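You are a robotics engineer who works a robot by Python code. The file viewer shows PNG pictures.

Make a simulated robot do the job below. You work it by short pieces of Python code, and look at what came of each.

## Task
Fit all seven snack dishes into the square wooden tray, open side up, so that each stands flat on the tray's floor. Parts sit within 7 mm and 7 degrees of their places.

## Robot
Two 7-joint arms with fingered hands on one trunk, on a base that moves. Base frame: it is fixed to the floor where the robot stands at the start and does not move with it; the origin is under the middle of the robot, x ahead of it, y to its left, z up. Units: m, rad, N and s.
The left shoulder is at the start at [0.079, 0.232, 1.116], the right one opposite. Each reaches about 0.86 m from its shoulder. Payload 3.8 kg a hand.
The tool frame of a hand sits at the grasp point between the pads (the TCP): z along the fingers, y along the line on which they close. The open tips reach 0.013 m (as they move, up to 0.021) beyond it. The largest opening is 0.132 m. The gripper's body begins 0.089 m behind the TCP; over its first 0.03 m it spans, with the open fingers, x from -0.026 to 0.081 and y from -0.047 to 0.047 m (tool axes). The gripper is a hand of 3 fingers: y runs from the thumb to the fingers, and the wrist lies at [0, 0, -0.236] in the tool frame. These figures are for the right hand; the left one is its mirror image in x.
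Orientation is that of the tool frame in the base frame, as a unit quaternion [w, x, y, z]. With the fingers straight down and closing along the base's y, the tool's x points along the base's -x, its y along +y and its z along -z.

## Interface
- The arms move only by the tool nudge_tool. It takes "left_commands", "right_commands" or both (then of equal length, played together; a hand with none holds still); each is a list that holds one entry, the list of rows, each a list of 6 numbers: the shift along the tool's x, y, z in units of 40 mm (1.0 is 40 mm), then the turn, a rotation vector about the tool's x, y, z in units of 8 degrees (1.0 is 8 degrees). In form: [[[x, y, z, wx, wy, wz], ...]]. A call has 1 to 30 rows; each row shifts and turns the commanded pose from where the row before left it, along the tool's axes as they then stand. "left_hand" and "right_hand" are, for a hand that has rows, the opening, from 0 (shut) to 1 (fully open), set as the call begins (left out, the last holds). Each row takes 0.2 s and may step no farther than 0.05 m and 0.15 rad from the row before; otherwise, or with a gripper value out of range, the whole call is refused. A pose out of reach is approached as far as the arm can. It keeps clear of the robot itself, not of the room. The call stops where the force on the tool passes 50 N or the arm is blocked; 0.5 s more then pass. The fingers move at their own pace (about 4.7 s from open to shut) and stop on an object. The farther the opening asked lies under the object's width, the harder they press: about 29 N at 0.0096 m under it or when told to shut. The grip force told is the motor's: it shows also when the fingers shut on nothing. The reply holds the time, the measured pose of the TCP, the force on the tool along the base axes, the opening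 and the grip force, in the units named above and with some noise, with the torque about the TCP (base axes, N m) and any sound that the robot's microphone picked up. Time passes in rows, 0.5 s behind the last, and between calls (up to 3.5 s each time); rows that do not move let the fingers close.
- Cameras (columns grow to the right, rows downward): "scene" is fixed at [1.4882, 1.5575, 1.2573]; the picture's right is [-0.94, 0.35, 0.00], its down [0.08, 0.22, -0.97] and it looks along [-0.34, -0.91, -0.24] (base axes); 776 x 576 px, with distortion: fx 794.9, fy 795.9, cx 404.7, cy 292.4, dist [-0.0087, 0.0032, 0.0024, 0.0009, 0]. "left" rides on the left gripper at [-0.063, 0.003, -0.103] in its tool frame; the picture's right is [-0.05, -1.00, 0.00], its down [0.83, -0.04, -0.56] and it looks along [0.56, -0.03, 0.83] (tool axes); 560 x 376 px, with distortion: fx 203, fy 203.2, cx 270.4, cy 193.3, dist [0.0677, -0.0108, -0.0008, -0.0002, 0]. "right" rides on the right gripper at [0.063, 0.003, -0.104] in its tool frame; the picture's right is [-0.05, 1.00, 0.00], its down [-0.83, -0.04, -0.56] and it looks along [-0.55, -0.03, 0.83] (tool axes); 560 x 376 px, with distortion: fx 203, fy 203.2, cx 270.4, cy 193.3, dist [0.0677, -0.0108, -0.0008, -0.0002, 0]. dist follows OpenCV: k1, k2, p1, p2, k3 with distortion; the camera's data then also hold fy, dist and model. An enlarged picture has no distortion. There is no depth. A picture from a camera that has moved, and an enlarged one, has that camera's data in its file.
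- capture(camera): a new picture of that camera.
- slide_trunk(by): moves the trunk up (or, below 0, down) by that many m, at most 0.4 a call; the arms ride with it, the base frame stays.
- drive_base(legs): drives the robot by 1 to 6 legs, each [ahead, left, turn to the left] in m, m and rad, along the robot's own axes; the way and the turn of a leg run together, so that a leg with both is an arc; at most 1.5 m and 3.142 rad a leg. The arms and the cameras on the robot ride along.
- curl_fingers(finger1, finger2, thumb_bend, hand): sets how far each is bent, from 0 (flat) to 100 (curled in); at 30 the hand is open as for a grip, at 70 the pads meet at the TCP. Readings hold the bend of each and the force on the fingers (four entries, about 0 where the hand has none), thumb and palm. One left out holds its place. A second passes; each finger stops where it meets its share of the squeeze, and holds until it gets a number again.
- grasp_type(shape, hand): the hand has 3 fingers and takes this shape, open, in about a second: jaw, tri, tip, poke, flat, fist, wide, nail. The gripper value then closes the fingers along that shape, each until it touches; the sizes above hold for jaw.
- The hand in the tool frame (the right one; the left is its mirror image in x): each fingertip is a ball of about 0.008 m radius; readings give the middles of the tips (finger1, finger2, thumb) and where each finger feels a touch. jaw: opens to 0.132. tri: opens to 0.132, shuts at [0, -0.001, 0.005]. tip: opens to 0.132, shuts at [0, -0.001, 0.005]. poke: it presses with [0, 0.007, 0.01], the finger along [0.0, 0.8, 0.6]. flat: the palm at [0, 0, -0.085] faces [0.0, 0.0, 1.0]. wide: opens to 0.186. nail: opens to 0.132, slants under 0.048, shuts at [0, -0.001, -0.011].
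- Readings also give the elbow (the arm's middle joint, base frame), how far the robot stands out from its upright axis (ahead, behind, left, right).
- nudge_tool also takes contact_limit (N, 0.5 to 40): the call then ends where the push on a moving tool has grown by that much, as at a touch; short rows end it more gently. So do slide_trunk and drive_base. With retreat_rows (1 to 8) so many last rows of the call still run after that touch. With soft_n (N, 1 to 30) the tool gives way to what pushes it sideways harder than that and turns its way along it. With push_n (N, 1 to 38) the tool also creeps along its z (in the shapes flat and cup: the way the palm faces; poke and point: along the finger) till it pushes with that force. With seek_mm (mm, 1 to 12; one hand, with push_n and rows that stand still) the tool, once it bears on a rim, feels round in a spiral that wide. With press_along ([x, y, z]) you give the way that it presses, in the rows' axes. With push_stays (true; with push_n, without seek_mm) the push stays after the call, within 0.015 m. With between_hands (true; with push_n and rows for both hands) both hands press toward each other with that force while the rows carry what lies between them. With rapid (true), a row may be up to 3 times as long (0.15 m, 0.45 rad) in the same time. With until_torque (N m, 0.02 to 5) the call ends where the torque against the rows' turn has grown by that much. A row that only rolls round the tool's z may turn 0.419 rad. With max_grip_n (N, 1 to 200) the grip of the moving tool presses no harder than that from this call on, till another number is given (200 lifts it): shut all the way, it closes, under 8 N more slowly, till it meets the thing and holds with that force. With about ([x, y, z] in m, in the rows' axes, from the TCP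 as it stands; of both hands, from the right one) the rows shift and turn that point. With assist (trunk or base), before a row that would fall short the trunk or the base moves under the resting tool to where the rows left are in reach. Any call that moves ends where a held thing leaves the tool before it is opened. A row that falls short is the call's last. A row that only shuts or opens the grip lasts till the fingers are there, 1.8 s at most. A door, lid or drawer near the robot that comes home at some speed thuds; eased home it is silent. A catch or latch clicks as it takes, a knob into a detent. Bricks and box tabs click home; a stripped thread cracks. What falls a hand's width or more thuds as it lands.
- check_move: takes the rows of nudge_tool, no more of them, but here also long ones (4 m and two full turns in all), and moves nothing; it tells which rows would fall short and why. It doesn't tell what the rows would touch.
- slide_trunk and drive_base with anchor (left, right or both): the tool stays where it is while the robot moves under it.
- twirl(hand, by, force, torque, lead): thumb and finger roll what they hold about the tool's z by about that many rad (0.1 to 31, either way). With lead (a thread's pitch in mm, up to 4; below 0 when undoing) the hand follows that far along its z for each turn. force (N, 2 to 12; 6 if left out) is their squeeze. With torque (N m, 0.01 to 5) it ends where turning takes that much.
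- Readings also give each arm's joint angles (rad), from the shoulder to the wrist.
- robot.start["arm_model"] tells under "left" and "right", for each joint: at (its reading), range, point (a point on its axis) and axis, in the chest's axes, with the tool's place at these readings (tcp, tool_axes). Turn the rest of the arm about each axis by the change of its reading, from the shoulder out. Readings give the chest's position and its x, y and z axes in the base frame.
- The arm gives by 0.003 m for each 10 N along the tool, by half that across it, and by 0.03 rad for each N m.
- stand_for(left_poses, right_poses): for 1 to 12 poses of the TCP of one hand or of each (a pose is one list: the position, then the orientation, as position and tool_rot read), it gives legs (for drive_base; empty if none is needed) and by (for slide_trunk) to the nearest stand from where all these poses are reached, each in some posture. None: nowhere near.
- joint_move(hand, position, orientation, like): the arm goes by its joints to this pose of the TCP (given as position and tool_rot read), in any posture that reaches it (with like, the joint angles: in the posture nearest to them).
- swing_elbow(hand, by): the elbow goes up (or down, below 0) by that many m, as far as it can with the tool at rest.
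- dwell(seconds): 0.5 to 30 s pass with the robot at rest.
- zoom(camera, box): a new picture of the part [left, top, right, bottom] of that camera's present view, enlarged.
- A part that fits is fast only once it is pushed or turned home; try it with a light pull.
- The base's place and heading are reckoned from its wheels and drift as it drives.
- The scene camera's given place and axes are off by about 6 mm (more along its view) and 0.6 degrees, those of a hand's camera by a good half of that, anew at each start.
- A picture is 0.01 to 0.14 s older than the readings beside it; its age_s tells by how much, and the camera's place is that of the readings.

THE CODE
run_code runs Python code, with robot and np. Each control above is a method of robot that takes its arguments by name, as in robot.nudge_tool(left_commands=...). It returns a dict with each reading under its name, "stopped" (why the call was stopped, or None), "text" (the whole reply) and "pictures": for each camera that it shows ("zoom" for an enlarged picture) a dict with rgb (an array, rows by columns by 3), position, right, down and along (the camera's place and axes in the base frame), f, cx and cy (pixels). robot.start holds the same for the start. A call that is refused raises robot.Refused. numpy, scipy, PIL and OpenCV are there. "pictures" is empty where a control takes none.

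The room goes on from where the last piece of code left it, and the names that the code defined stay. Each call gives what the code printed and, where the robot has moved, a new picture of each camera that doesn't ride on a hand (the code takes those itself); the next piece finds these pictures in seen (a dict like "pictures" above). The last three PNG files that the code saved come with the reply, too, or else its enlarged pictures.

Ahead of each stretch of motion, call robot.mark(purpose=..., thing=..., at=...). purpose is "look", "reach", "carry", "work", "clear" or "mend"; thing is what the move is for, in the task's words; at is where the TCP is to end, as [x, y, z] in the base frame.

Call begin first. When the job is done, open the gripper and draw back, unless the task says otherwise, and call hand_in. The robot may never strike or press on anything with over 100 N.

Request:
begin()

```text
The code runs in /workdir/runs/start0.
time: 0.0
left_position: [0.4391, -0.0245, 1.1269]
left_tool_rot: [0.001, 0.0, 1.0, 0.0]
left_wrist_force: [-1.0, -0.2, -0.1]
left_ft_torque: [-0.02, -0.01, -0.01]
left_width: 0.1315
left_gripper_force: 0.1
left_shape: jaw
left_bend: [30.0, 30.0, 30.0]
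left_finger forces: [0.0, 0.0, 0.1, 0.0, 0.0, 0.1]
left_fingertips: [[-0.0114, 0.0745, 0.0046], [0.013, 0.0753, 0.0045], [0.0002, -0.0749, 0.0041]]
left_joint angles: [2.457, 0.686, -1.262, 1.435, -1.08, 1.812, -0.192]
left_elbow: [0.355, 0.2548, 1.2779]
right_position: [0.2917, -0.3831, 1.0745]
right_tool_rot: [0.0, -0.001, 1.0, 0.0]
right_wrist_force: [-0.4, -0.2, 0.1]
right_ft_torque: [-0.02, 0.02, 0.02]
right_width: 0.132
right_gripper_force: 0.0
right_shape: jaw
right_bend: [30.0, 30.0, 30.0]
right_finger forces: [0.0, 0.1, 0.0, 0.1, 0.0, 0.1]
right_fingertips: [[0.0125, 0.0728, 0.0049], [-0.0114, 0.0746, 0.0052], [0.0, -0.0743, 0.0036]]
right_joint angles: [-0.227, 1.768, 1.325, 2.115, -1.012, 2.011, 2.372]
right_elbow: [0.0904, -0.5525, 1.1718]
trunk travel left (down, up): [-0.397, 0.084]
robot x, y, heading: [0.0011, -0.0022, -0.001]
stands out: [0.526, 0.28, 0.314, 0.625]
chest position: [0.0356, -0.0005, 1.0979]
chest axes: [[0.9124, 0.0, -0.4094], [0.0, 1.0, 0.0], [0.4094, 0.0, 0.9124]]
at 0 s; pictures: scene
```

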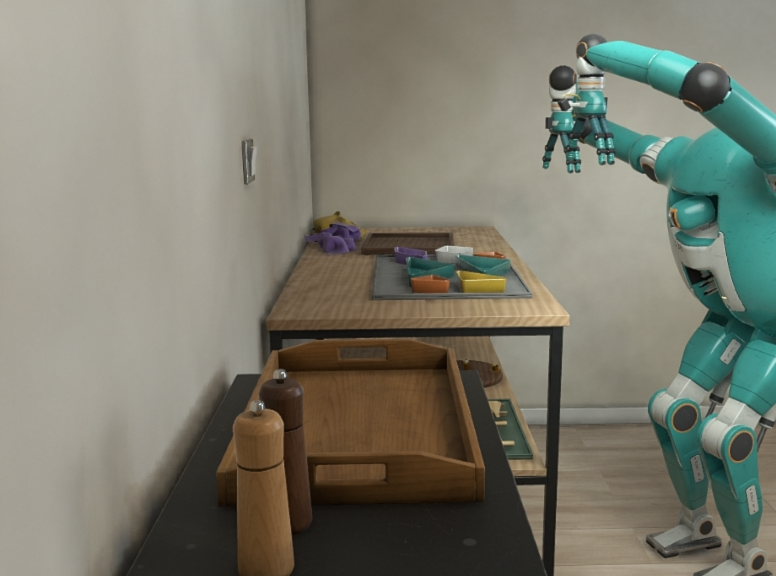

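```python
from PIL import Image
import json
print({k:(v if k not in('pictures','text') else None) for k,v in robot.start.items()})
z=robot.zoom(camera='scene',box=[350,200,550,320])
p=z['pictures']['zoom']; print({k:v for k,v in p.items() if k!='rgb'},p['rgb'].shape)
Image.fromarray(p['rgb']).save('z.png')
for c in ('left','right'):
    r=robot.capture(camera=c); p=r['pictures'][c]; print({k:v for k,v in p.items() if k!='rgb'})
    Image.fromarray(p['rgb']).resize((1120,752),Image.LANCZOS).save(c+'.png')
```

```text
{'stopped': None, 'text': None, 'time': 0.0, 'left_position': [0.4391, -0.0245, 1.1269], 'left_tool_rot': [0.001, 0.0, 1.0, 0.0], 'left_wrist_force': [-1.0, -0.2, -0.1], 'left_ft_torque': [-0.02, -0.01, -0.01], 'left_width': 0.1315, 'left_gripper_force': 0.1, 'left_shape': 'jaw', 'left_bend': [30.0, 30.0, 30.0], 'left_finger forces': [0.0, 0.0, 0.1, 0.0, 0.0, 0.1], 'left_fingertips': [[-0.0114, 0.0745, 0.0046], [0.013, 0.0753, 0.0045], [0.0002, -0.0749, 0.0041]], 'left_joint angles': [2.457, 0.686, -1.262, 1.435, -1.08, 1.812, -0.192], 'left_elbow': [0.355, 0.2548, 1.2779], 'right_position': [0.2917, -0.3831, 1.0745], 'right_tool_rot': [0.0, -0.001, 1.0, 0.0], 'right_wrist_force': [-0.4, -0.2, 0.1], 'right_ft_torque': [-0.02, 0.02, 0.02], 'right_width': 0.132, 'right_gripper_force': 0.0, 'right_shape': 'jaw', 'right_bend': [30.0, 30.0, 30.0], 'right_finger forces': [0.0, 0.1, 0.0, 0.1, 0.0, 0.1], 'right_fingertips': [[0.0125, 0.0728, 0.0049], [-0.0114, 0.0746, 0.0052], [0.0, -0.0743, 0.0036]], 'right_joint angles': [-0.227, 1.768, 1.325, 2.115, -1.012, 2.011, 2.372], 'right_elbow': [0.0904, -0.5525, 1.1718], 'trunk travel left (down, up)': [-0.397, 0.084], 'robot x, y, heading': [0.0011, -0.0022, -0.001], 'stands out': [0.526, 0.28, 0.314, 0.625], 'chest position':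 [0.0356, -0.0005, 1.0979], 'chest axes': [[0.9124, 0.0, -0.4094], [0.0, 1.0, 0.0], [0.4094, 0.0, 0.9124]], 'pictures': None, 'arm_model': {'left': {'at': [2.45742, 0.68626, -1.26135, 1.43466, -1.08053, 1.81235, -0.19234], 'range': [[-1.15192, 2.96706], [-0.40143, 2.56563], [-2.56563, 2.56563], [0.03491, 2.51327], [-2.86234, 2.86234], [-2.00713, 2.00713], [-3.00197, 3.00197]], 'point': [[0.02, 0.1739, 0.0], [0.0329, 0.2322, 0.0346], [0.0895, 0.2465, 0.1117], [0.2214, 0.2508, 0.2972], [0.2453, 0.1683, 0.3479], [0.2595, -0.0245, 0.4076], [0.2822, -0.0245, 0.3575]], 'axis': [[0.0, -0.9553, -0.2955], [-0.775, -0.1868, 0.6038], [-0.5854, -0.1478, -0.7971], [0.8107, -0.1178, -0.5735], [-0.0704, 0.9528, -0.2952], [0.8945, 0.1913, 0.4041], [-0.4118, 0.0008, 0.9113]], 'slides': [False, False, False, False, False, False, False], 'tcp': [0.3568, -0.0247, 0.1923], 'tool_axes': [[-0.9113, -0.0002, -0.4118], [0.0001, 1.0, -0.0008], [0.4118, -0.0008, -0.9113]]}, 'right': {'at': [-0.22777, 1.76732, 1.32488, 2.11534, -1.01299, 2.00992, 2.37138], 'range': [[-1.15192, 2.96706], [-0.40143, 2.56563], [-2.56563, 2.56563], [0.03491, 2.51327], [-2.86234, 2.86234], [-2.00713, 2.00713], [-3.00197, 3.00197]], 'point': [[0.02, -0.1739, 0.0], [0.0154, -0.2428, 0.0005], [0.0131, -0.3375, 0.0196], [0.0213, -0.5538, 0.0902], [0.0659, -0.5142, 0.1701], [0.1471, -0.3828, 0.3008], [0.1697, -0.3828, 0.2506]], 'axis': [[0.0, -0.9553, 0.2955], [-0.9742, 0.0667, 0.2157], [-0.0233, -0.98, 0.1979], [-0.8902, 0.1104, 0.442], [0.4012, 0.6494, 0.6459], [-0.6542, 0.6968, -0.2942], [0.4097, -0.0005, -0.9122]], 'slides': [False, False, False, False, False, False, False], 'tcp': [0.244, -0.3829, 0.0852], 'tool_axes': [[-0.9122, 0.0007, -0.4097], [0.0008, 1.0, -0.0001], [0.4097, -0.0005, -0.9122]]}}}
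{'position': array([1.4882, 1.5575, 1.2573]), 'right': array([-0.937 ,  0.3494,  0.    ]), 'down': array([ 0.0826,  0.2214, -0.9717]), 'along': array([-0.3395, -0.9104, -0.2363]), 'f': 3081.7, 'cx': 212.3, 'cy': 414.1, 'age_s': 0.034} (577, 776, 3)
{'position': array([ 0.5026, -0.0214,  1.2318]), 'right': array([ 0.0527, -0.9986,  0.0015]), 'down': array([-0.8321, -0.043 ,  0.5529]), 'along': array([-0.5521, -0.0304, -0.8332]), 'f': 203.0, 'cx': 270.4, 'cy': 193.3, 'fy': 203.2, 'dist': array([ 0.0677, -0.0108, -0.0008, -0.0002,  0.    ]), 'model': 'radial', 'age_s': 0.022}
{'position': array([ 0.2298, -0.3777,  1.1796]), 'right': array([ 5.200e-02,  9.986e-01, -4.000e-04]), 'down': array([ 0.8306, -0.0429,  0.5552]), 'along': array([ 0.5544, -0.0291, -0.8317]), 'f': 203.0, 'cx': 270.4, 'cy': 193.3, 'fy': 203.2, 'dist': array([ 0.0677, -0.0108, -0.0008, -0.0002,  0.    ]), 'model': 'radial', 'age_s': 0.045}
at 0 s; pictures: z.png, left.png, right.png
```

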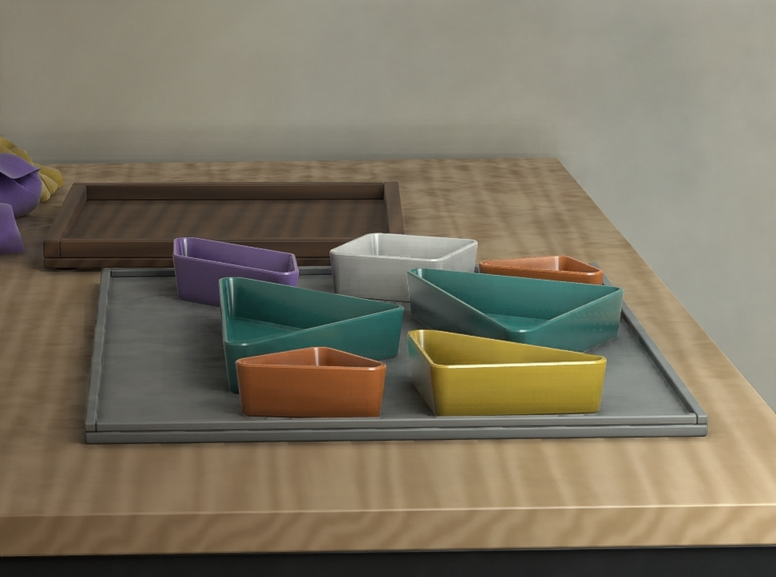

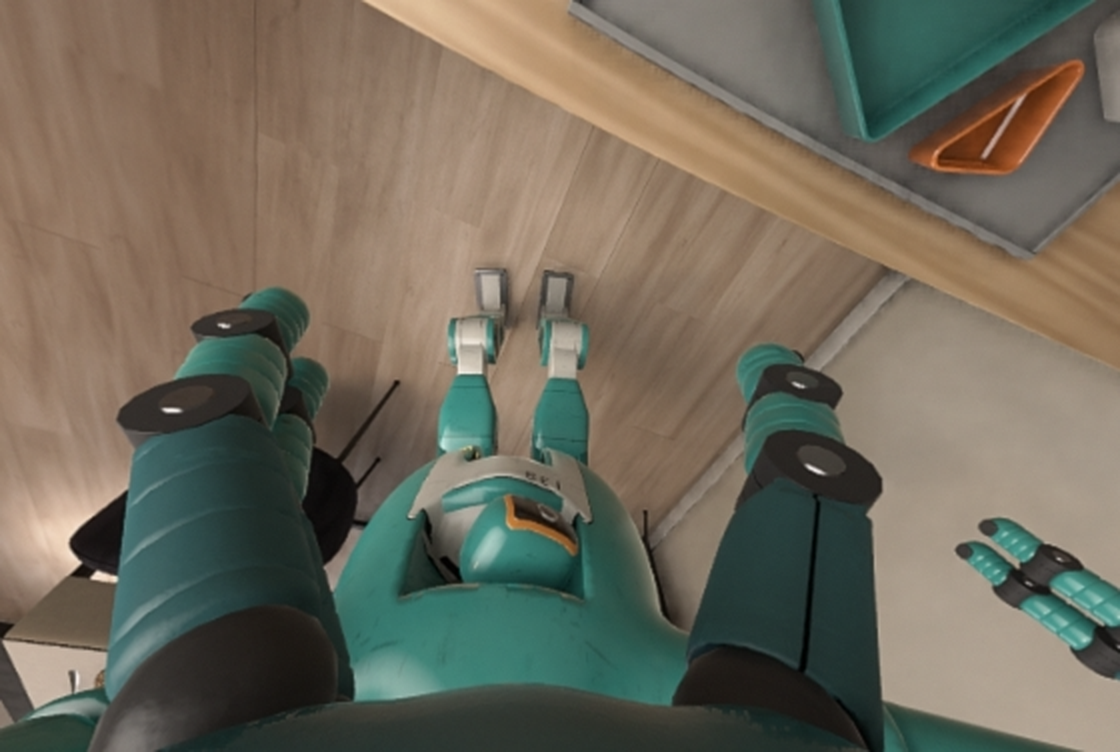

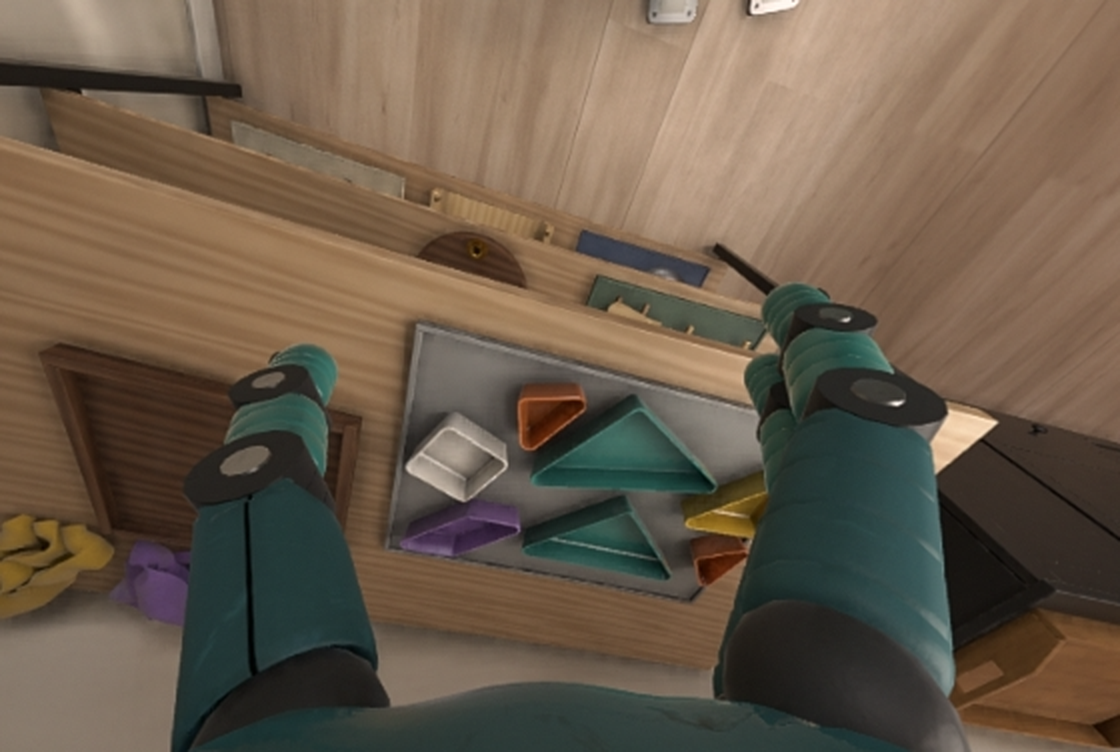

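```python
import pickle
PIC={}
def zoom(cam,box,name):
    p=robot.zoom(camera=cam,box=box)['pictures']['zoom']; PIC[name]=p
    Image.fromarray(p['rgb']).save(name+'.png'); print(name,{k:v for k,v in p.items() if k!='rgb'},p['rgb'].shape); return p
zoom('right',[185,155,385,310],'r0a')
zoom('right',[10,150,200,300],'r0b')
zoom('scene',[345,205,475,300],'s0a')
```

```text
r0a {'position': array([ 0.2298, -0.3777,  1.1796]), 'right': array([ 5.200e-02,  9.986e-01, -4.000e-04]), 'down': array([ 0.8306, -0.0429,  0.5552]), 'along': array([ 0.5544, -0.0291, -0.8317]), 'f': 500.0, 'cx': 245.5, 'cy': 93.8, 'age_s': 0.045} (375, 560, 3)
r0b {'position': array([ 0.2298, -0.3777,  1.1796]), 'right': array([ 5.200e-02,  9.986e-01, -4.000e-04]), 'down': array([ 0.8306, -0.0429,  0.5552]), 'along': array([ 0.5544, -0.0291, -0.8317]), 'f': 518.9, 'cx': 677.1, 'cy': 109.1, 'age_s': 0.045} (375, 560, 3)
s0a {'position': array([1.4882, 1.5575, 1.2573]), 'right': array([-0.937 ,  0.3494,  0.    ]), 'down': array([ 0.0826,  0.2214, -0.9717]), 'along': array([-0.3395, -0.9104, -0.2363]), 'f': 4743.6, 'cx': 356.4, 'cy': 526.7, 'age_s': 0.034} (577, 776, 3)
at 0 s; pictures: r0a.png, r0b.png, s0a.png
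```

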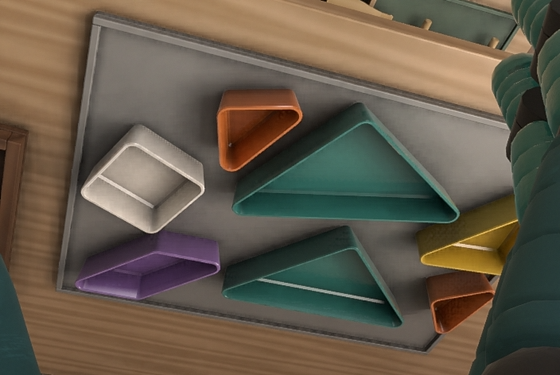

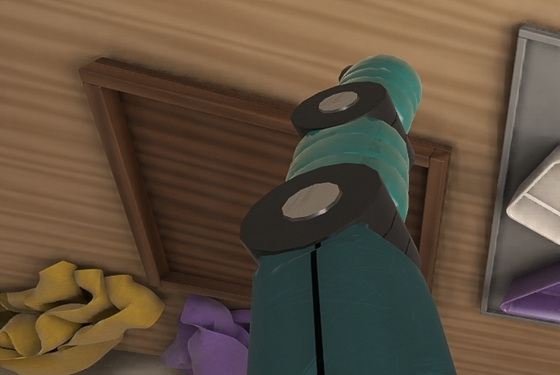

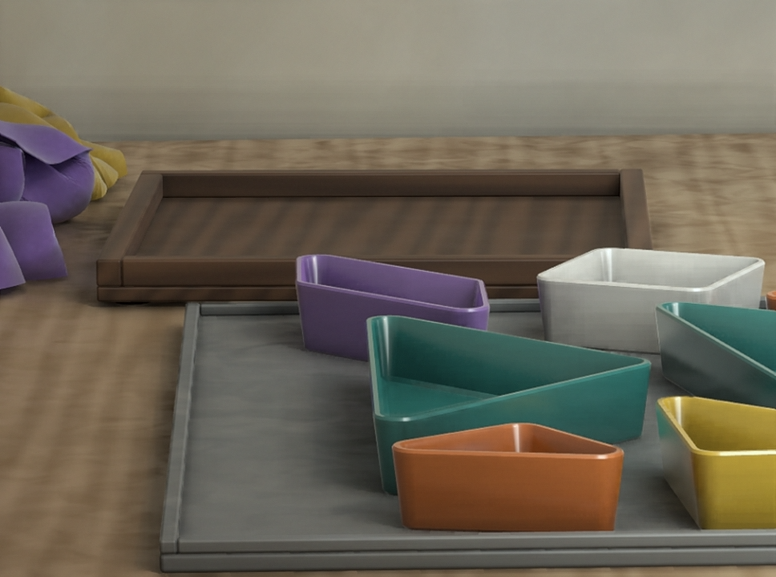

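```python
zoom('scene',[385,220,520,320],'s0b')
zoom('left',[360,0,560,140],'l0a')
zoom('scene',[255,200,585,445],'s0c')
```

```text
s0b {'position': array([1.4882, 1.5575, 1.2573]), 'right': array([-0.937 ,  0.3494,  0.    ]), 'down': array([ 0.0826,  0.2214, -0.9717]), 'along': array([-0.3395, -0.9104, -0.2363]), 'f': 4565.8, 'cx': 113.3, 'cy': 417.2, 'age_s': 0.034} (577, 776, 3)
l0a {'position': array([ 0.5026, -0.0214,  1.2318]), 'right': array([ 0.0527, -0.9986,  0.0015]), 'down': array([-0.8321, -0.043 ,  0.5529]), 'along': array([-0.5521, -0.0304, -0.8332]), 'f': 570.1, 'cx': -212.1, 'cy': 512.2, 'age_s': 0.022} (375, 560, 3)
s0c {'position': array([1.4882, 1.5575, 1.2573]), 'right': array([-0.937 ,  0.3494,  0.    ]), 'down': array([ 0.0826,  0.2214, -0.9717]), 'along': array([-0.3395, -0.9104, -0.2363]), 'f': 1867.1, 'cx': 352.1, 'cy': 218.2, 'age_s': 0.034} (577, 776, 3)
at 0 s; pictures: s0b.png, l0a.png, s0c.png
```

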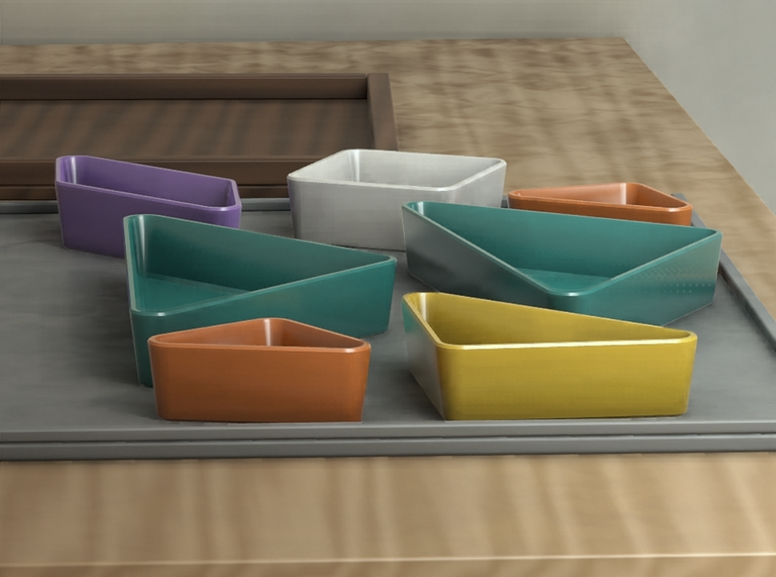

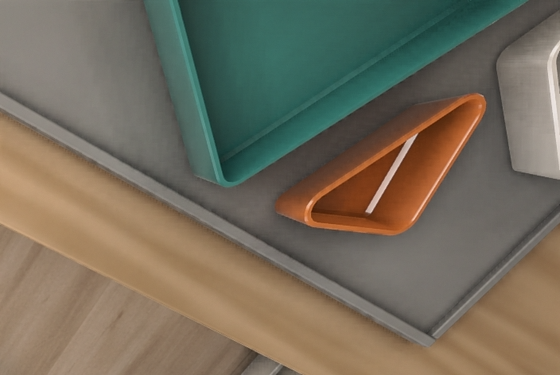

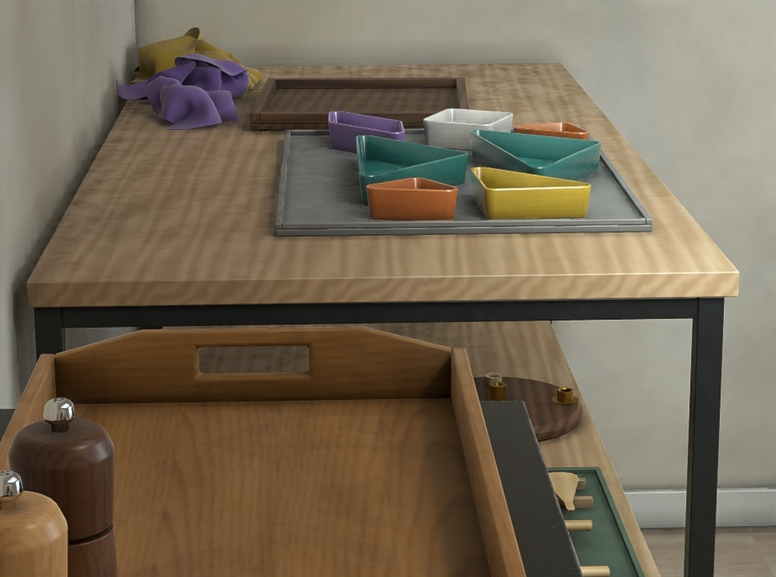

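```python
import cv2
from scipy.spatial.transform import Rotation as Rot
from scipy.optimize import least_squares
def camR(p): return np.array([p['right'],p['down'],p['along']],float)
def camK(p): return np.array([[p['f'],0,p['cx']],[0,p.get('fy',p['f']),p['cy']],[0,0,1.]])
def ray(p,uv):
    uv=np.array(uv,float).reshape(-1,1,2)
    n=cv2.undistortPoints(uv,camK(p),np.array(p.get('dist',np.zeros(5)),float)).reshape(-1,2)
    d=np.c_[n,np.ones(len(n))]@camR(p); return d/np.linalg.norm(d,axis=1)[:,None]
def proj(p,X):
    X=np.array(X,float).reshape(-1,3); c=(X-p['position'])@camR(p).T
    x=c[:,0]/c[:,2]; y=c[:,1]/c[:,2]
    if 'dist' in p:
        k1,k2,p1,p2,k3=p['dist']; r2=x*x+y*y; s=1+k1*r2+k2*r2*r2+k3*r2**3
        x,y=x*s+2*p1*x*y+p2*(r2+2*x*x), y*s+p1*(r2+2*y*y)+2*p2*x*y
    return np.c_[p['f']*x+p['cx'],p.get('fy',p['f'])*y+p['cy']]
def onz(p,uv,z):
    d=ray(p,uv); t=(z-p['position'][2])/d[:,2]; return p['position']+d*t[:,None]
def tri(obs):
    A=np.zeros((3,3));b=np.zeros(3)
    for n,uv in obs:
        d=ray(PIC[n],uv)[0]; M=np.eye(3)-np.outer(d,d); A+=M;b+=M@PIC[n]['position']
    X=np.linalg.solve(A,b)
    e=[np.linalg.norm(np.cross(X-PIC[n]['position'],ray(PIC[n],uv)[0])) for n,uv in obs]
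    return X.round(4),np.round(e,4)
np.set_printoptions(precision=4,suppress=True,linewidth=150)
print('mat NR',tri([('r0a',(94,12)),('l0a',(432,344))]),tri([('r0a',(94,12)),('s0b',(680,194))]))
print('mat FR',tri([('r0a',(57,290)),('s0a',(186,303))]))
print('mat FL',tri([('r0a',(428,353)),('s0a',(161,543))]))
print('tray NR',tri([('r0b',(80,69)),('s0a',(642,169))]))
print('tray FR',tri([('r0b',(153,288)),('s0a',(142,171))]))
print('teal1 apex',tri([('r0a',(367,120)),('l0a',(226,187)),]),tri([('r0a',(367,120)),('s0b',(721,232)),]))
print('orange1',tri([('r0a',(301,117)),('l0a',(308,221)),]),tri([('r0a',(227,171)),('l0a',(483,95)),]))
print('white far',tri([('r0a',(152,233)),('s0b',(288,177)),]))
print('purple far',tri([('r0a',(136,300)),('s0b',(56,175)),]))
for n in ('right','left'): PIC[n+'0']=robot.capture(camera=n)['pictures'][n]
def ortho(p,z,x0,x1,y0,y1,res=0.0005):
    # top view: up = +x, right = -y
    xs=np.arange(x1,x0,-res); ys=np.arange(y1,y0,-res)
    X,Y=np.meshgrid(xs,ys,indexing='ij'); P=np.c_[X.ravel(),Y.ravel(),np.full(X.size,z)]
    uv=proj(p,P).astype(np.float32).reshape(len(xs),len(ys),2)
    return cv2.remap(p['rgb'],uv[...,0],uv[...,1],cv2.INTER_CUBIC)
```

```text
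mat NR (array([ 0.3954, -0.5112,  0.8046]), array([0.0021, 0.0021])) (array([ 0.3978, -0.5125,  0.8084]), array([0.0063, 0.0063]))
mat FR (array([ 0.7581, -0.6373,  0.8065]), array([0.0032, 0.0032]))
mat FL (array([ 0.9255, -0.1631,  0.8073]), array([0.0045, 0.0045]))
tray NR (array([ 0.4101, -0.8669,  0.8187]), array([0.0029, 0.0029]))
tray FR (array([ 0.6745, -0.9714,  0.8188]), array([0.0001, 0.0001]))
teal1 apex (array([ 0.49  , -0.2875,  0.8372]), array([0.0002, 0.0002])) (array([ 0.4943, -0.2895,  0.8382]), array([0.0045, 0.0045]))
orange1 (array([ 0.4766, -0.3433,  0.8443]), array([0.0023, 0.0023])) (array([ 0.5417, -0.4107,  0.837 ]), array([0.0006, 0.0006]))
white far (array([ 0.6281, -0.4954,  0.8362]), array([0.0033, 0.0033]))
purple far (array([ 0.7377, -0.5306,  0.8379]), array([0.0034, 0.0034]))
at 0 s; pictures: none, as the robot has not moved
```

```python
def grid(im,x0,x1,y0,y1,res,step=0.1):
    im=im.copy()
    for x in np.arange(np.ceil(x0/step)*step,x1,step):
        r=int(round((x1-x)/res)); cv2.line(im,(0,r),(12,r),(255,255,0),1); cv2.putText(im,'%.2f'%x,(14,r+4),0,0.4,(255,255,0),1)
    for y in np.arange(np.ceil(y0/step)*step,y1,step):
        c=int(round((y1-y)/res)); cv2.line(im,(c,0),(c,12),(255,255,0),1); cv2.putText(im,'%.2f'%y,(c-16,24),0,0.4,(255,255,0),1)
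    return im
b=(0.25,1.05,-1.1,0.1)
Image.fromarray(grid(ortho(PIC['right0'],0.838,*b,res=0.001),*b,0.001)).save('o1.png')
Image.fromarray(grid(ortho(PIC['s0c'],0.838,*b,res=0.001),*b,0.001)).save('o2.png')
print(onz(PIC['s0c'],[(738,270),(27,282),(561,63)],0.797))
print(onz(PIC['right0'],[(998/2,422/2),(0,137/2),(520/2,288/2)],0.797))
print(onz(PIC['r0b'],[(80,69),(153,288),(450,146)],0.8188))
```

```text
[[ 0.56    0.1027  0.797 ]
 [ 1.1918 -0.0884  0.797 ]
 [ 0.1528 -1.0757  0.797 ]]
[[ 0.56    0.1218  0.797 ]
 [ 0.2376 -0.788   0.797 ]
 [ 0.3689 -0.4053  0.797 ]]
[[ 0.4074 -0.8626  0.8188]
 [ 0.6743 -0.9712  0.8188]
 [ 0.4989 -0.5914  0.8188]]
at 0 s; pictures: o1.png, o2.png
```

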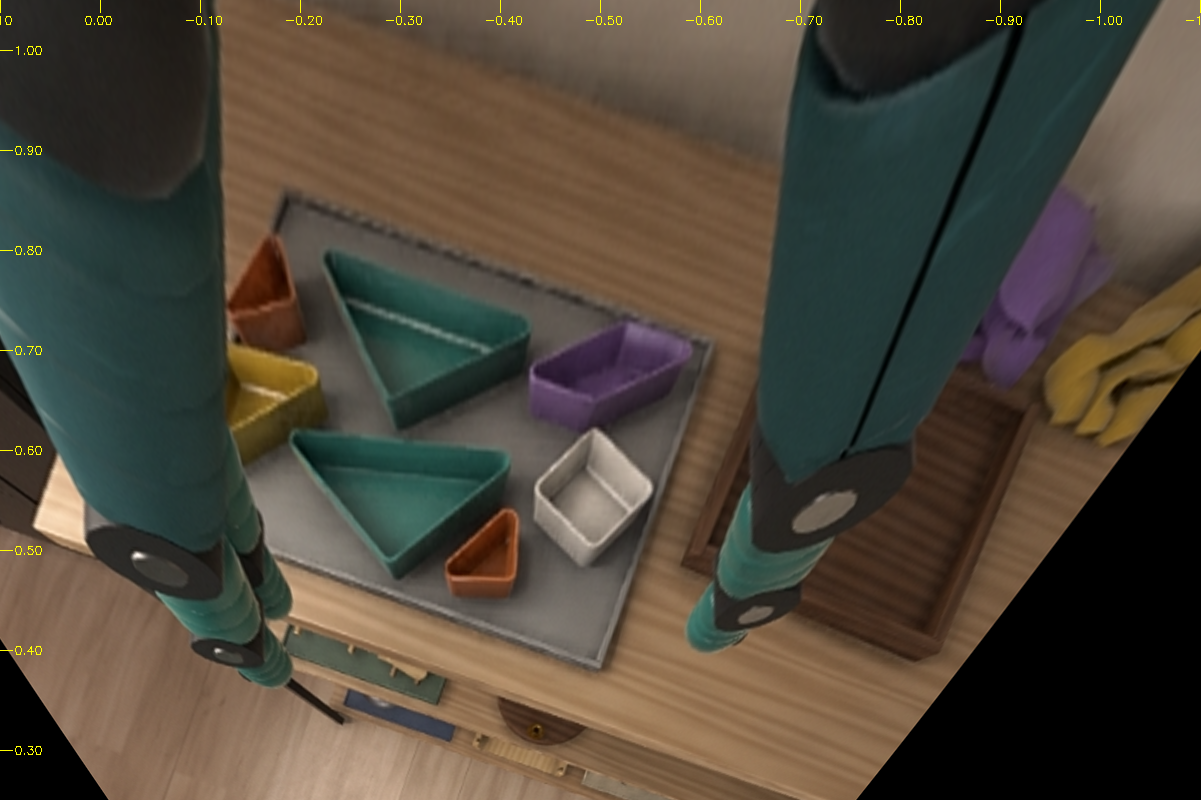

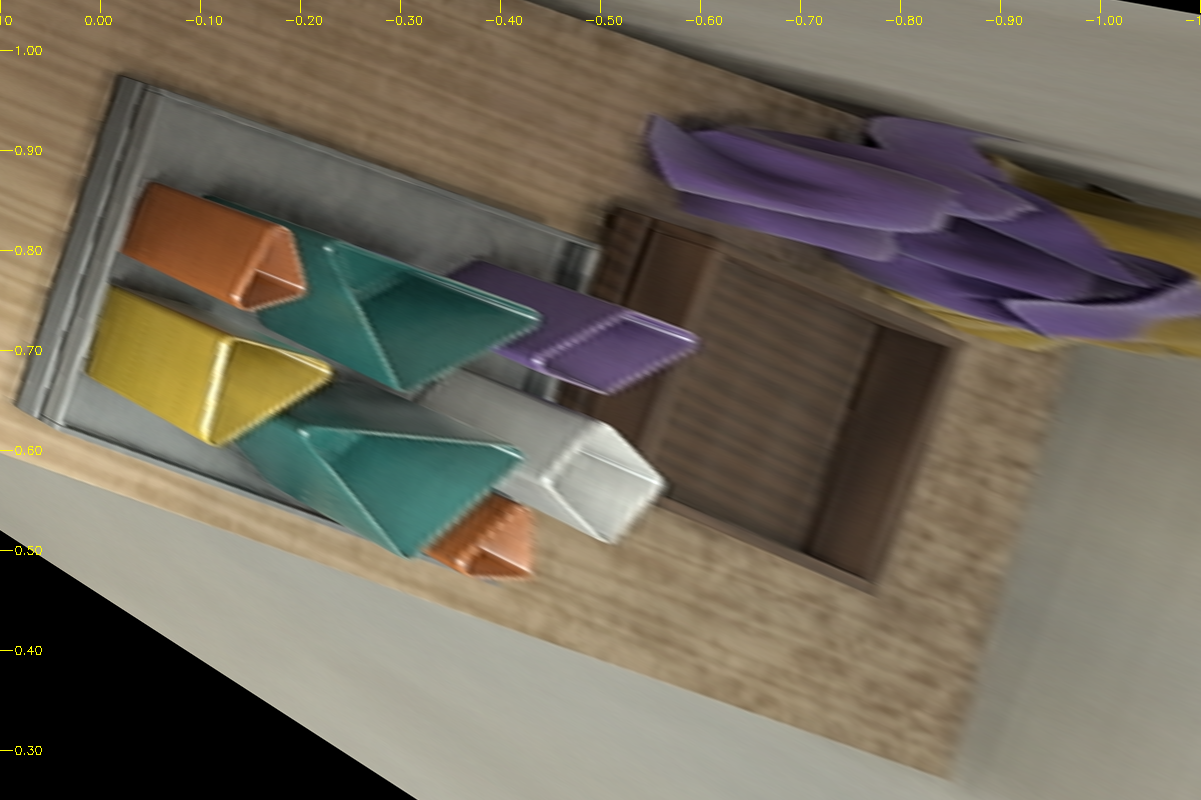

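```python
import time
t=time.time()
p=robot.zoom(camera='right',box=[195,195,288,257])['pictures']['zoom']; print(time.time()-t,p['f'],p['cx'],p['cy'],p['rgb'].shape)
Image.fromarray(p['rgb']).save('t.png')
zoom('scene',[560,100,776,576],'srob')
print('feet',onz(PIC['left0'],[(245,134),(279,136)],0.02))
def Rdown(yaw):
    # tool frame, fingers down; yaw = heading of the tool's y minus 90 deg (0 = start pose)
    return Rot.from_euler('z',yaw).as_matrix()@np.diag([-1.,1,-1])
def quat(R):
    q=Rot.from_matrix(R).as_quat(); return [q[3],q[0],q[1],q[2]]
def q2R(q): return Rot.from_quat([q[1],q[2],q[3],q[0]]).as_matrix()
def pose(x,y,z,yaw): return [float(v) for v in [x,y,z]+quat(Rdown(np.radians(yaw)))]
pts=[(0.77,-0.17),(0.665,-0.155),(0.73,-0.32),(0.57,-0.3),(0.495,-0.39),(0.69,-0.51),(0.587,-0.782),(0.545,-0.90),(0.47,-0.74),(0.70,-0.82)]
for n in (10,9,7):
    r=robot.stand_for(right_poses=[pose(x,y,0.83,-19) for x,y in pts[:n]]); print(r['text'] if isinstance(r,dict) and 'text' in r else r)
```

```text
1.192732810974121 1231.5 453.3 -9.5 (375, 560, 3)
srob {'position': array([1.4882, 1.5575, 1.2573]), 'right': array([-0.937 ,  0.3494,  0.    ]), 'down': array([ 0.0826,  0.2214, -0.9717]), 'along': array([-0.3395, -0.9104, -0.2363]), 'f': 964.2, 'cx': 280.5, 'cy': 234.2, 'age_s': 0.034} (577, 776, 3)
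feet [[ 0.1152  0.108   0.02  ]
 [ 0.1143 -0.0955  0.02  ]]
legs: [[0.15, -0.225, 0.0], [0.0, 0.0, 0.262]]
by: 0.0
legs: [[0.15, -0.225, 0.0], [0.0, 0.0, 0.262]]
by: 0.0
legs: [[0.15, -0.15, 0.0], [0.0, 0.0, 0.262]]
by: 0.0
at 0 s; pictures: scene, t.png, srob.png
```

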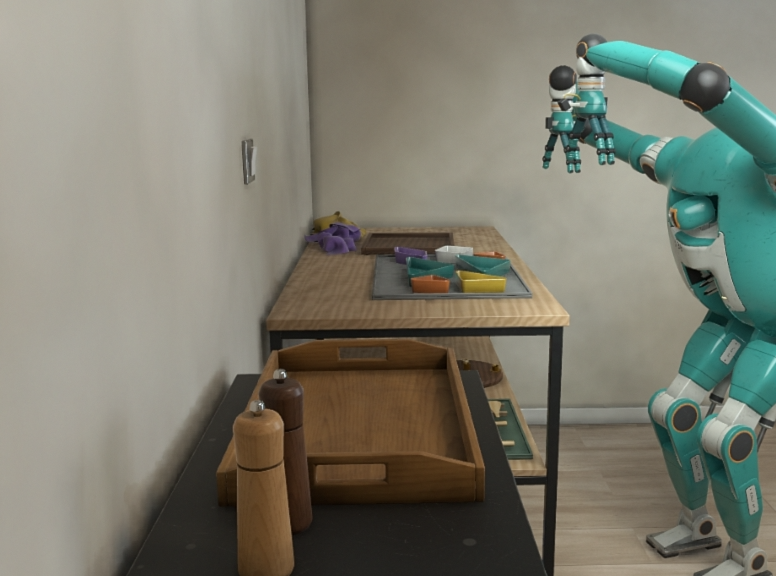

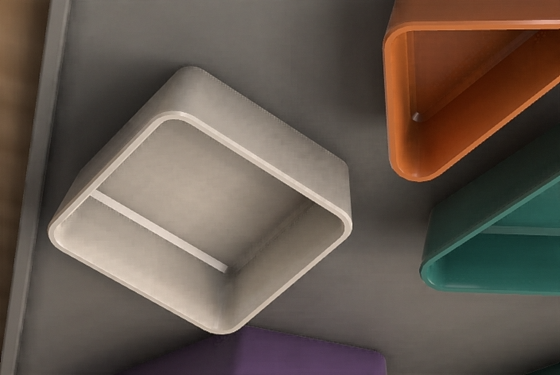

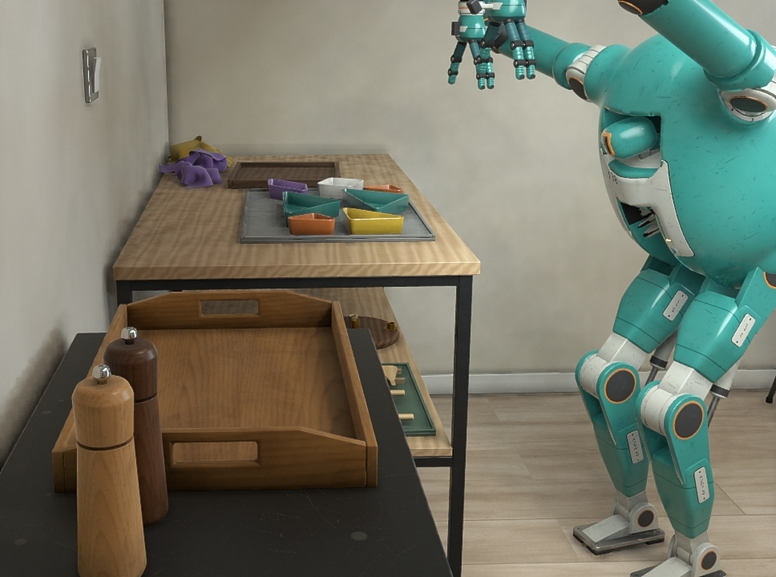

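```python
def mosaic(cam,box,zf=4,F=None,name=None):
    W,H=(776,576) if cam=='scene' else (560,376)
    tw,th=W/zf,H/zf
    l,t,r,b=box
    nx=max(1,int(np.ceil((r-l-tw)/(tw*0.9)-1e-6))+1); ny=max(1,int(np.ceil((b-t-th)/(th*0.9)-1e-6))+1)
    xs=np.linspace(l,r-tw,nx) if nx>1 else [min(max(0,(l+r-tw)/2),W-tw)]
    ys=np.linspace(t,b-th,ny) if ny>1 else [min(max(0,(t+b-th)/2),H-th)]
    T=[robot.zoom(camera=cam,box=[float(x),float(y),float(x+tw),float(y+th)])['pictures']['zoom'] for y in ys for x in xs]
    F=F or (795 if cam=='scene' else 203)*zf
    ext=np.array([[-p['cx']/p['f'],-p['cy']/p['f'],(p['rgb'].shape[1]-1-p['cx'])/p['f'],(p['rgb'].shape[0]-1-p['cy'])/p['f']] for p in T])
    x0,y0=ext[:,:2].min(0); x1,y1=ext[:,2:].max(0)
    w,h=int((x1-x0)*F)+1,int((y1-y0)*F)+1; cx,cy=-x0*F,-y0*F
    acc=np.zeros((h,w,3),np.float32); ws=np.zeros((h,w),np.float32)
    for p in T:
        s=F/p['f']; M=np.array([[s,0,cx-s*p['cx']],[0,s,cy-s*p['cy']]])
        hh,ww=p['rgb'].shape[:2]
        wt=np.minimum.outer(np.minimum(np.arange(hh),np.arange(hh)[::-1]),np.minimum(np.arange(ww),np.arange(ww)[::-1])).astype(np.float32).clip(0,30)
        wi=cv2.warpAffine(wt,M,(w,h)); acc+=cv2.warpAffine(p['rgb'].astype(np.float32),M,(w,h),flags=cv2.INTER_CUBIC,borderMode=cv2.BORDER_REPLICATE)*wi[...,None]; ws+=wi
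    o={k:np.mean([p[k] for p in T],0) for k in('position','right','down','along')}
    o.update(rgb=(acc/np.maximum(ws,1e-3)[...,None]).clip(0,255).astype(np.uint8),f=F,cx=cx,cy=cy,cam=cam,valid=ws>0)
    if name: PIC[name]=o; Image.fromarray(o['rgb']).save(name+'.png')
    return o
t=time.time()
mosaic('right',[10,150,400,310],5,name='R0')
mosaic('scene',[350,220,540,310],6,name='S0')
mosaic('left',[380,0,560,140],4,name='L0')
print(time.time()-t,[PIC[n]['rgb'].shape for n in('R0','S0','L0')])
p=PIC['srob']
for uv,y in (((598,140),0),((640,250),0),((576,375),-0.1),((632,415),0.1)):
    d=ray(p,uv)[0]; print(p['position']+d*(y-p['position'][1])/d[1])
```

```text
15.67327618598938 [(789, 1874, 3), (577, 1140, 3), (531, 685, 3)]
[0.2374 0.     0.9878]
[0.1092 0.     0.7514]
[ 0.1669 -0.1     0.4442]
[0.1799 0.1    0.4347]
at 0 s; pictures: R0.png, S0.png, L0.png
```

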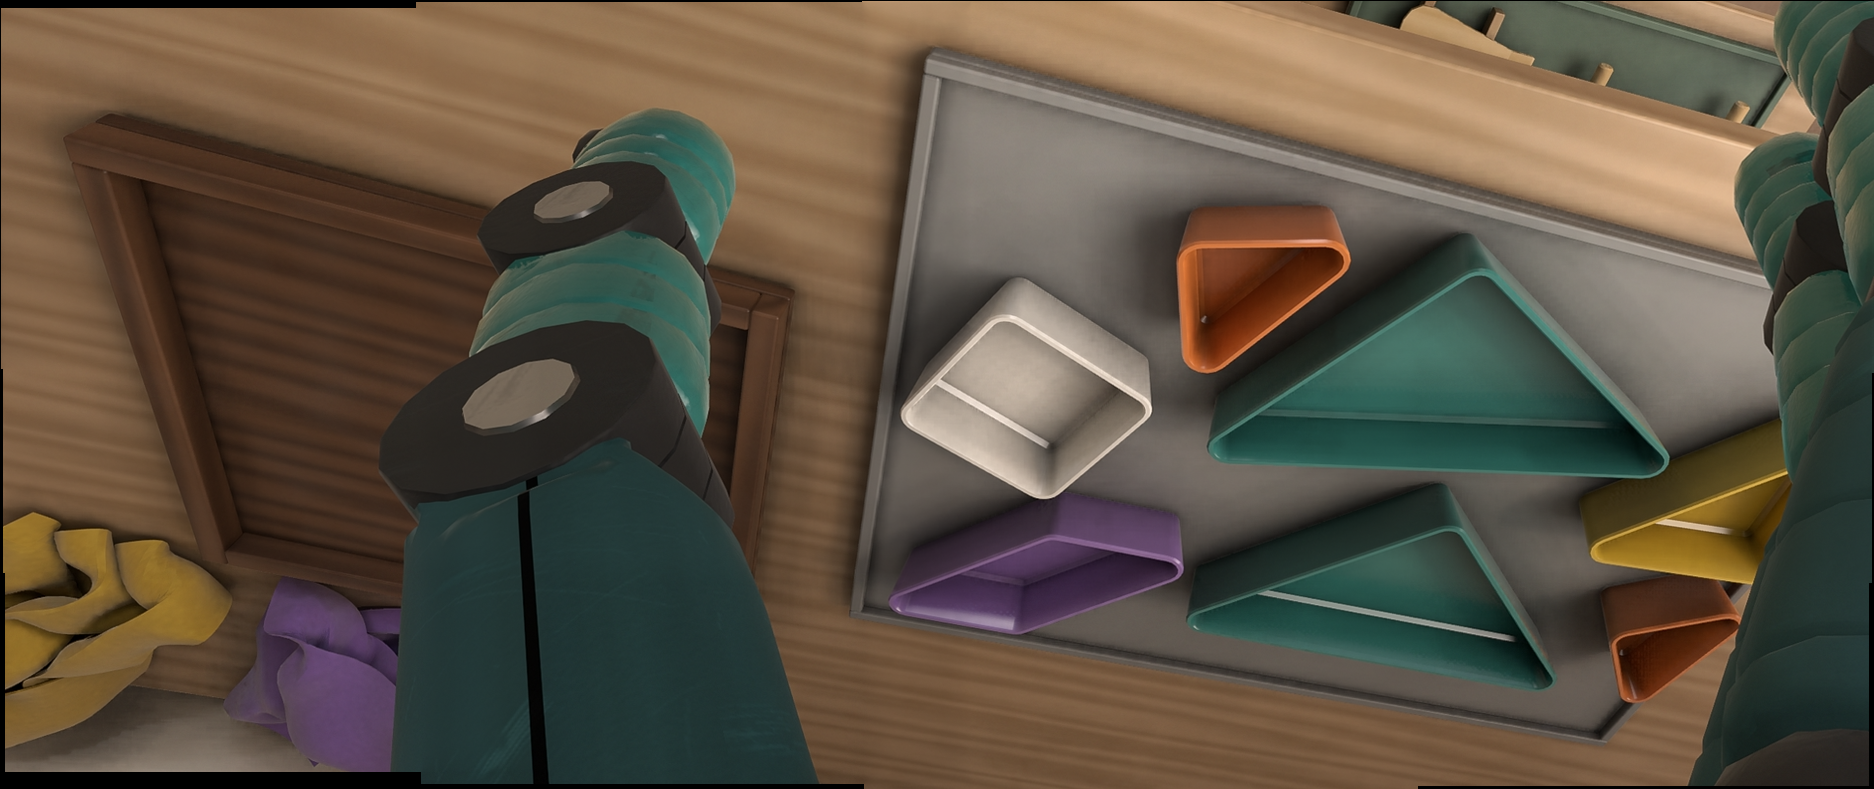

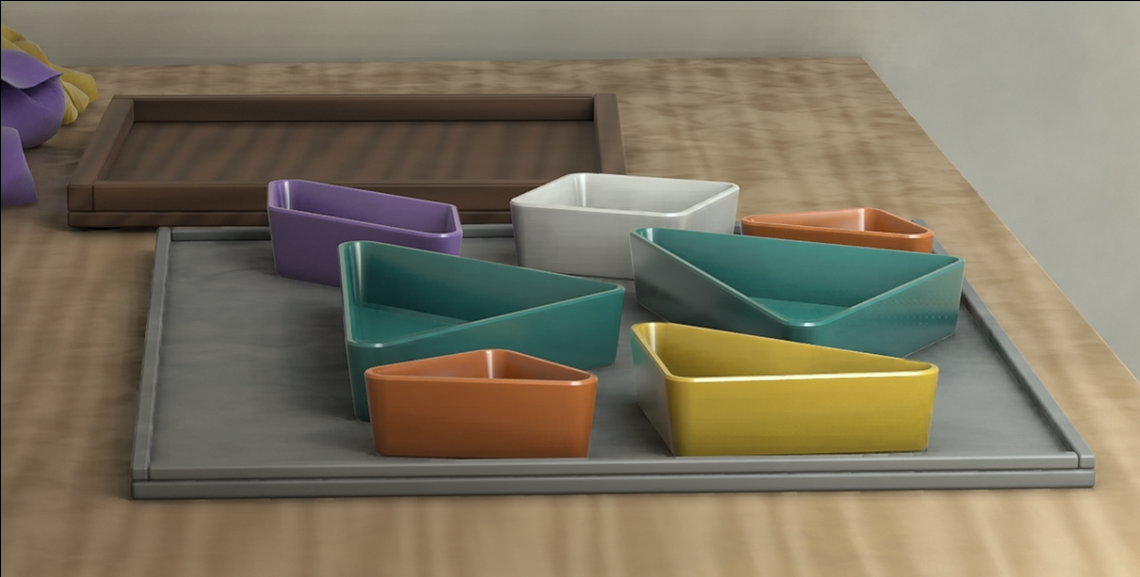

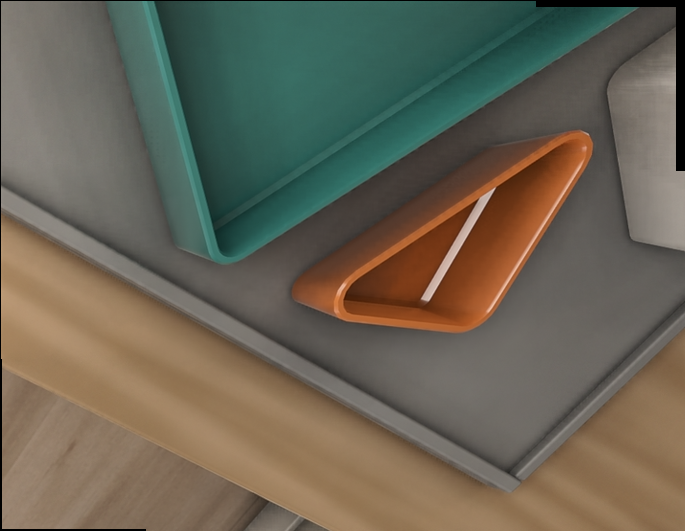

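```python
from scipy.ndimage import map_coordinates, gaussian_filter
# cells in the tray frame (units of a, origin at tray middle), counter-clockwise
CELL={'A':[(4,0),(4,4),(2,2)],'B':[(4,4),(0,4),(2,2)],'s1':[(0,4),(0,2),(1,3)],'sq':[(2,2),(1,3),(0,2),(1,1)],
      's2':[(1,1),(3,1),(2,2)],'par':[(2,0),(4,0),(3,1),(1,1)],'med':[(2,0),(0,2),(0,0)]}
CELL={k:np.array(v,float)-2 for k,v in CELL.items()}
def R2(t): return np.array([[np.cos(t),-np.sin(t)],[np.sin(t),np.cos(t)]])
def cellpose(k):
    v=CELL[k]; c=v.mean(0); e=v[1]-v[0]; return c,np.arctan2(e[1],e[0])
def local(k):
    c,t=cellpose(k); return (CELL[k]-c)@R2(t)
SHAPE={'L':local('A'),'S':local('s2'),'Q':local('sq'),'P':local('par'),'M':local('med')}
KIND={'teal1':'L','teal2':'L','or1':'S','or2':'S','white':'Q','purple':'P','yellow':'M'}
G=dict(a=0.0635,g=0.001,r=0.008,tap=0.003,H=0.036,t=0.0026,rb=0.006)
def outline(kind,a,inset,r,ns=14,na=4):
    V=SHAPE[kind]*a; n=len(V); E=np.roll(V,-1,0)-V; E/=np.linalg.norm(E,axis=1)[:,None]; N=np.c_[E[:,1],-E[:,0]]
    C=np.array([np.linalg.solve(np.array([N[i-1],N[i]]),[N[i-1]@V[i]-inset-r,N[i]@V[i]-inset-r]) for i in range(n)])
    P=[];NN=[]
    for i in range(n):
        a0=np.arctan2(N[i-1][1],N[i-1][0]); d=(np.arctan2(N[i][1],N[i][0])-a0)%(2*np.pi)
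        an=a0+d*(np.arange(na)+.5)/na; m=np.c_[np.cos(an),np.sin(an)]; P.append(C[i]+r*m); NN.append(m)
        s=((np.arange(ns)+.5)/ns)[:,None]; P.append(C[i]*(1-s)+C[(i+1)%n]*s+r*N[i]); NN.append(np.tile(N[i],(ns,1)))
    return np.vstack(P),np.vstack(NN)
def dish_curves(kind,G,**k):
    # origin at rim level; returns points, tangents, wall normals, type (0 rim outer,1 rim inner,2 bottom outer)
    P=[];T=[];W=[];Y=[]
    for y,(ins,r,z) in enumerate(((G['g'],G['r'],0),(G['g']+G['t'],G['r']-G['t'],0),(G['g']+G['tap'],G['rb'],-G['H']))):
        p,n=outline(kind,G['a'],ins,r,**k); m=len(p)
        P.append(np.c_[p,np.full(m,z)]);T.append(np.c_[-n[:,1],n[:,0],np.zeros(m)]);W.append(np.c_[n,np.full(m,-G['tap']/G['H'])]);Y.append(np.full(m,y))
    return np.vstack(P),np.vstack(T),np.vstack(W),np.concatenate(Y)
def T4(R,p):
    T=np.eye(4);T[:3,:3]=R;T[:3,3]=p;return T
def Tz(x,y,z,t): return T4(Rot.from_euler('z',t).as_matrix(),[x,y,z])
def ap(T,P): return np.asarray(P)@T[:3,:3].T+T[:3,3]
def init2d(kind,pts):
    V=SHAPE[kind]*G['a']; Q=np.array(pts); c=Q.mean(0); A=(Q-c).T@V; t=np.arctan2(A[1,0]-A[0,1],A[0,0]+A[1,1]); return np.array([c[0],c[1],t])
o=lambda *L:[(1.05-v/1000,0.1-u/1000) for u,v in L]
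D={'teal1':init2d('L',o((511,454),(290,434),(393,565))),'teal2':init2d('L',o((531,322),(322,250),(395,403))),
   'or1':init2d('S',o((513,507),(446,574),(517,575))),'or2':init2d('S',o((273,235),(227,315),(297,299))),
   'white':init2d('Q',o((596,428),(534,488),(592,545),(653,487))),'purple':init2d('P',o((596,400),(692,350),(627,321),(530,372))),
   'yellow':init2d('M',o((205,448),(320,374),(222,341)))}
def draw(p,im,P,col=(255,0,0),rad=1):
    for u in proj(p,P):
        if np.all(np.abs(u)<1e4): cv2.circle(im,(int(round(u[0]*16)),int(round(u[1]*16))),rad*16,col,-1,cv2.LINE_AA,4)
def dish_vis(p,kind,T,G,**k):
    P,Tn,W,Y=dish_curves(kind,G,**k); P=ap(T,P); Tn=Tn@T[:3,:3].T; W=W@T[:3,:3].T
    face=((p['position']-P)*W).sum(1)>0
    return P,Tn,Y,face
for n in('R0','S0'):
    im=PIC[n]['rgb'].copy()
    for k,d in D.items():
        P,Tn,Y,face=dish_vis(PIC[n],KIND[k],Tz(d[0],d[1],0.838,d[2]),G); draw(PIC[n],im,P[(Y==0)|((Y==2)&face)])
    Image.fromarray(im).save('ov'+n+'.png')
b=(0.42,0.84,-0.62,-0.1)
Image.fromarray(grid(ortho(PIC['R0'],0.838,*b,res=0.0004),*b,0.0004,0.05)).save('o1.png')
```

```text
at 0 s; pictures: ovR0.png, ovS0.png, o1.png
```

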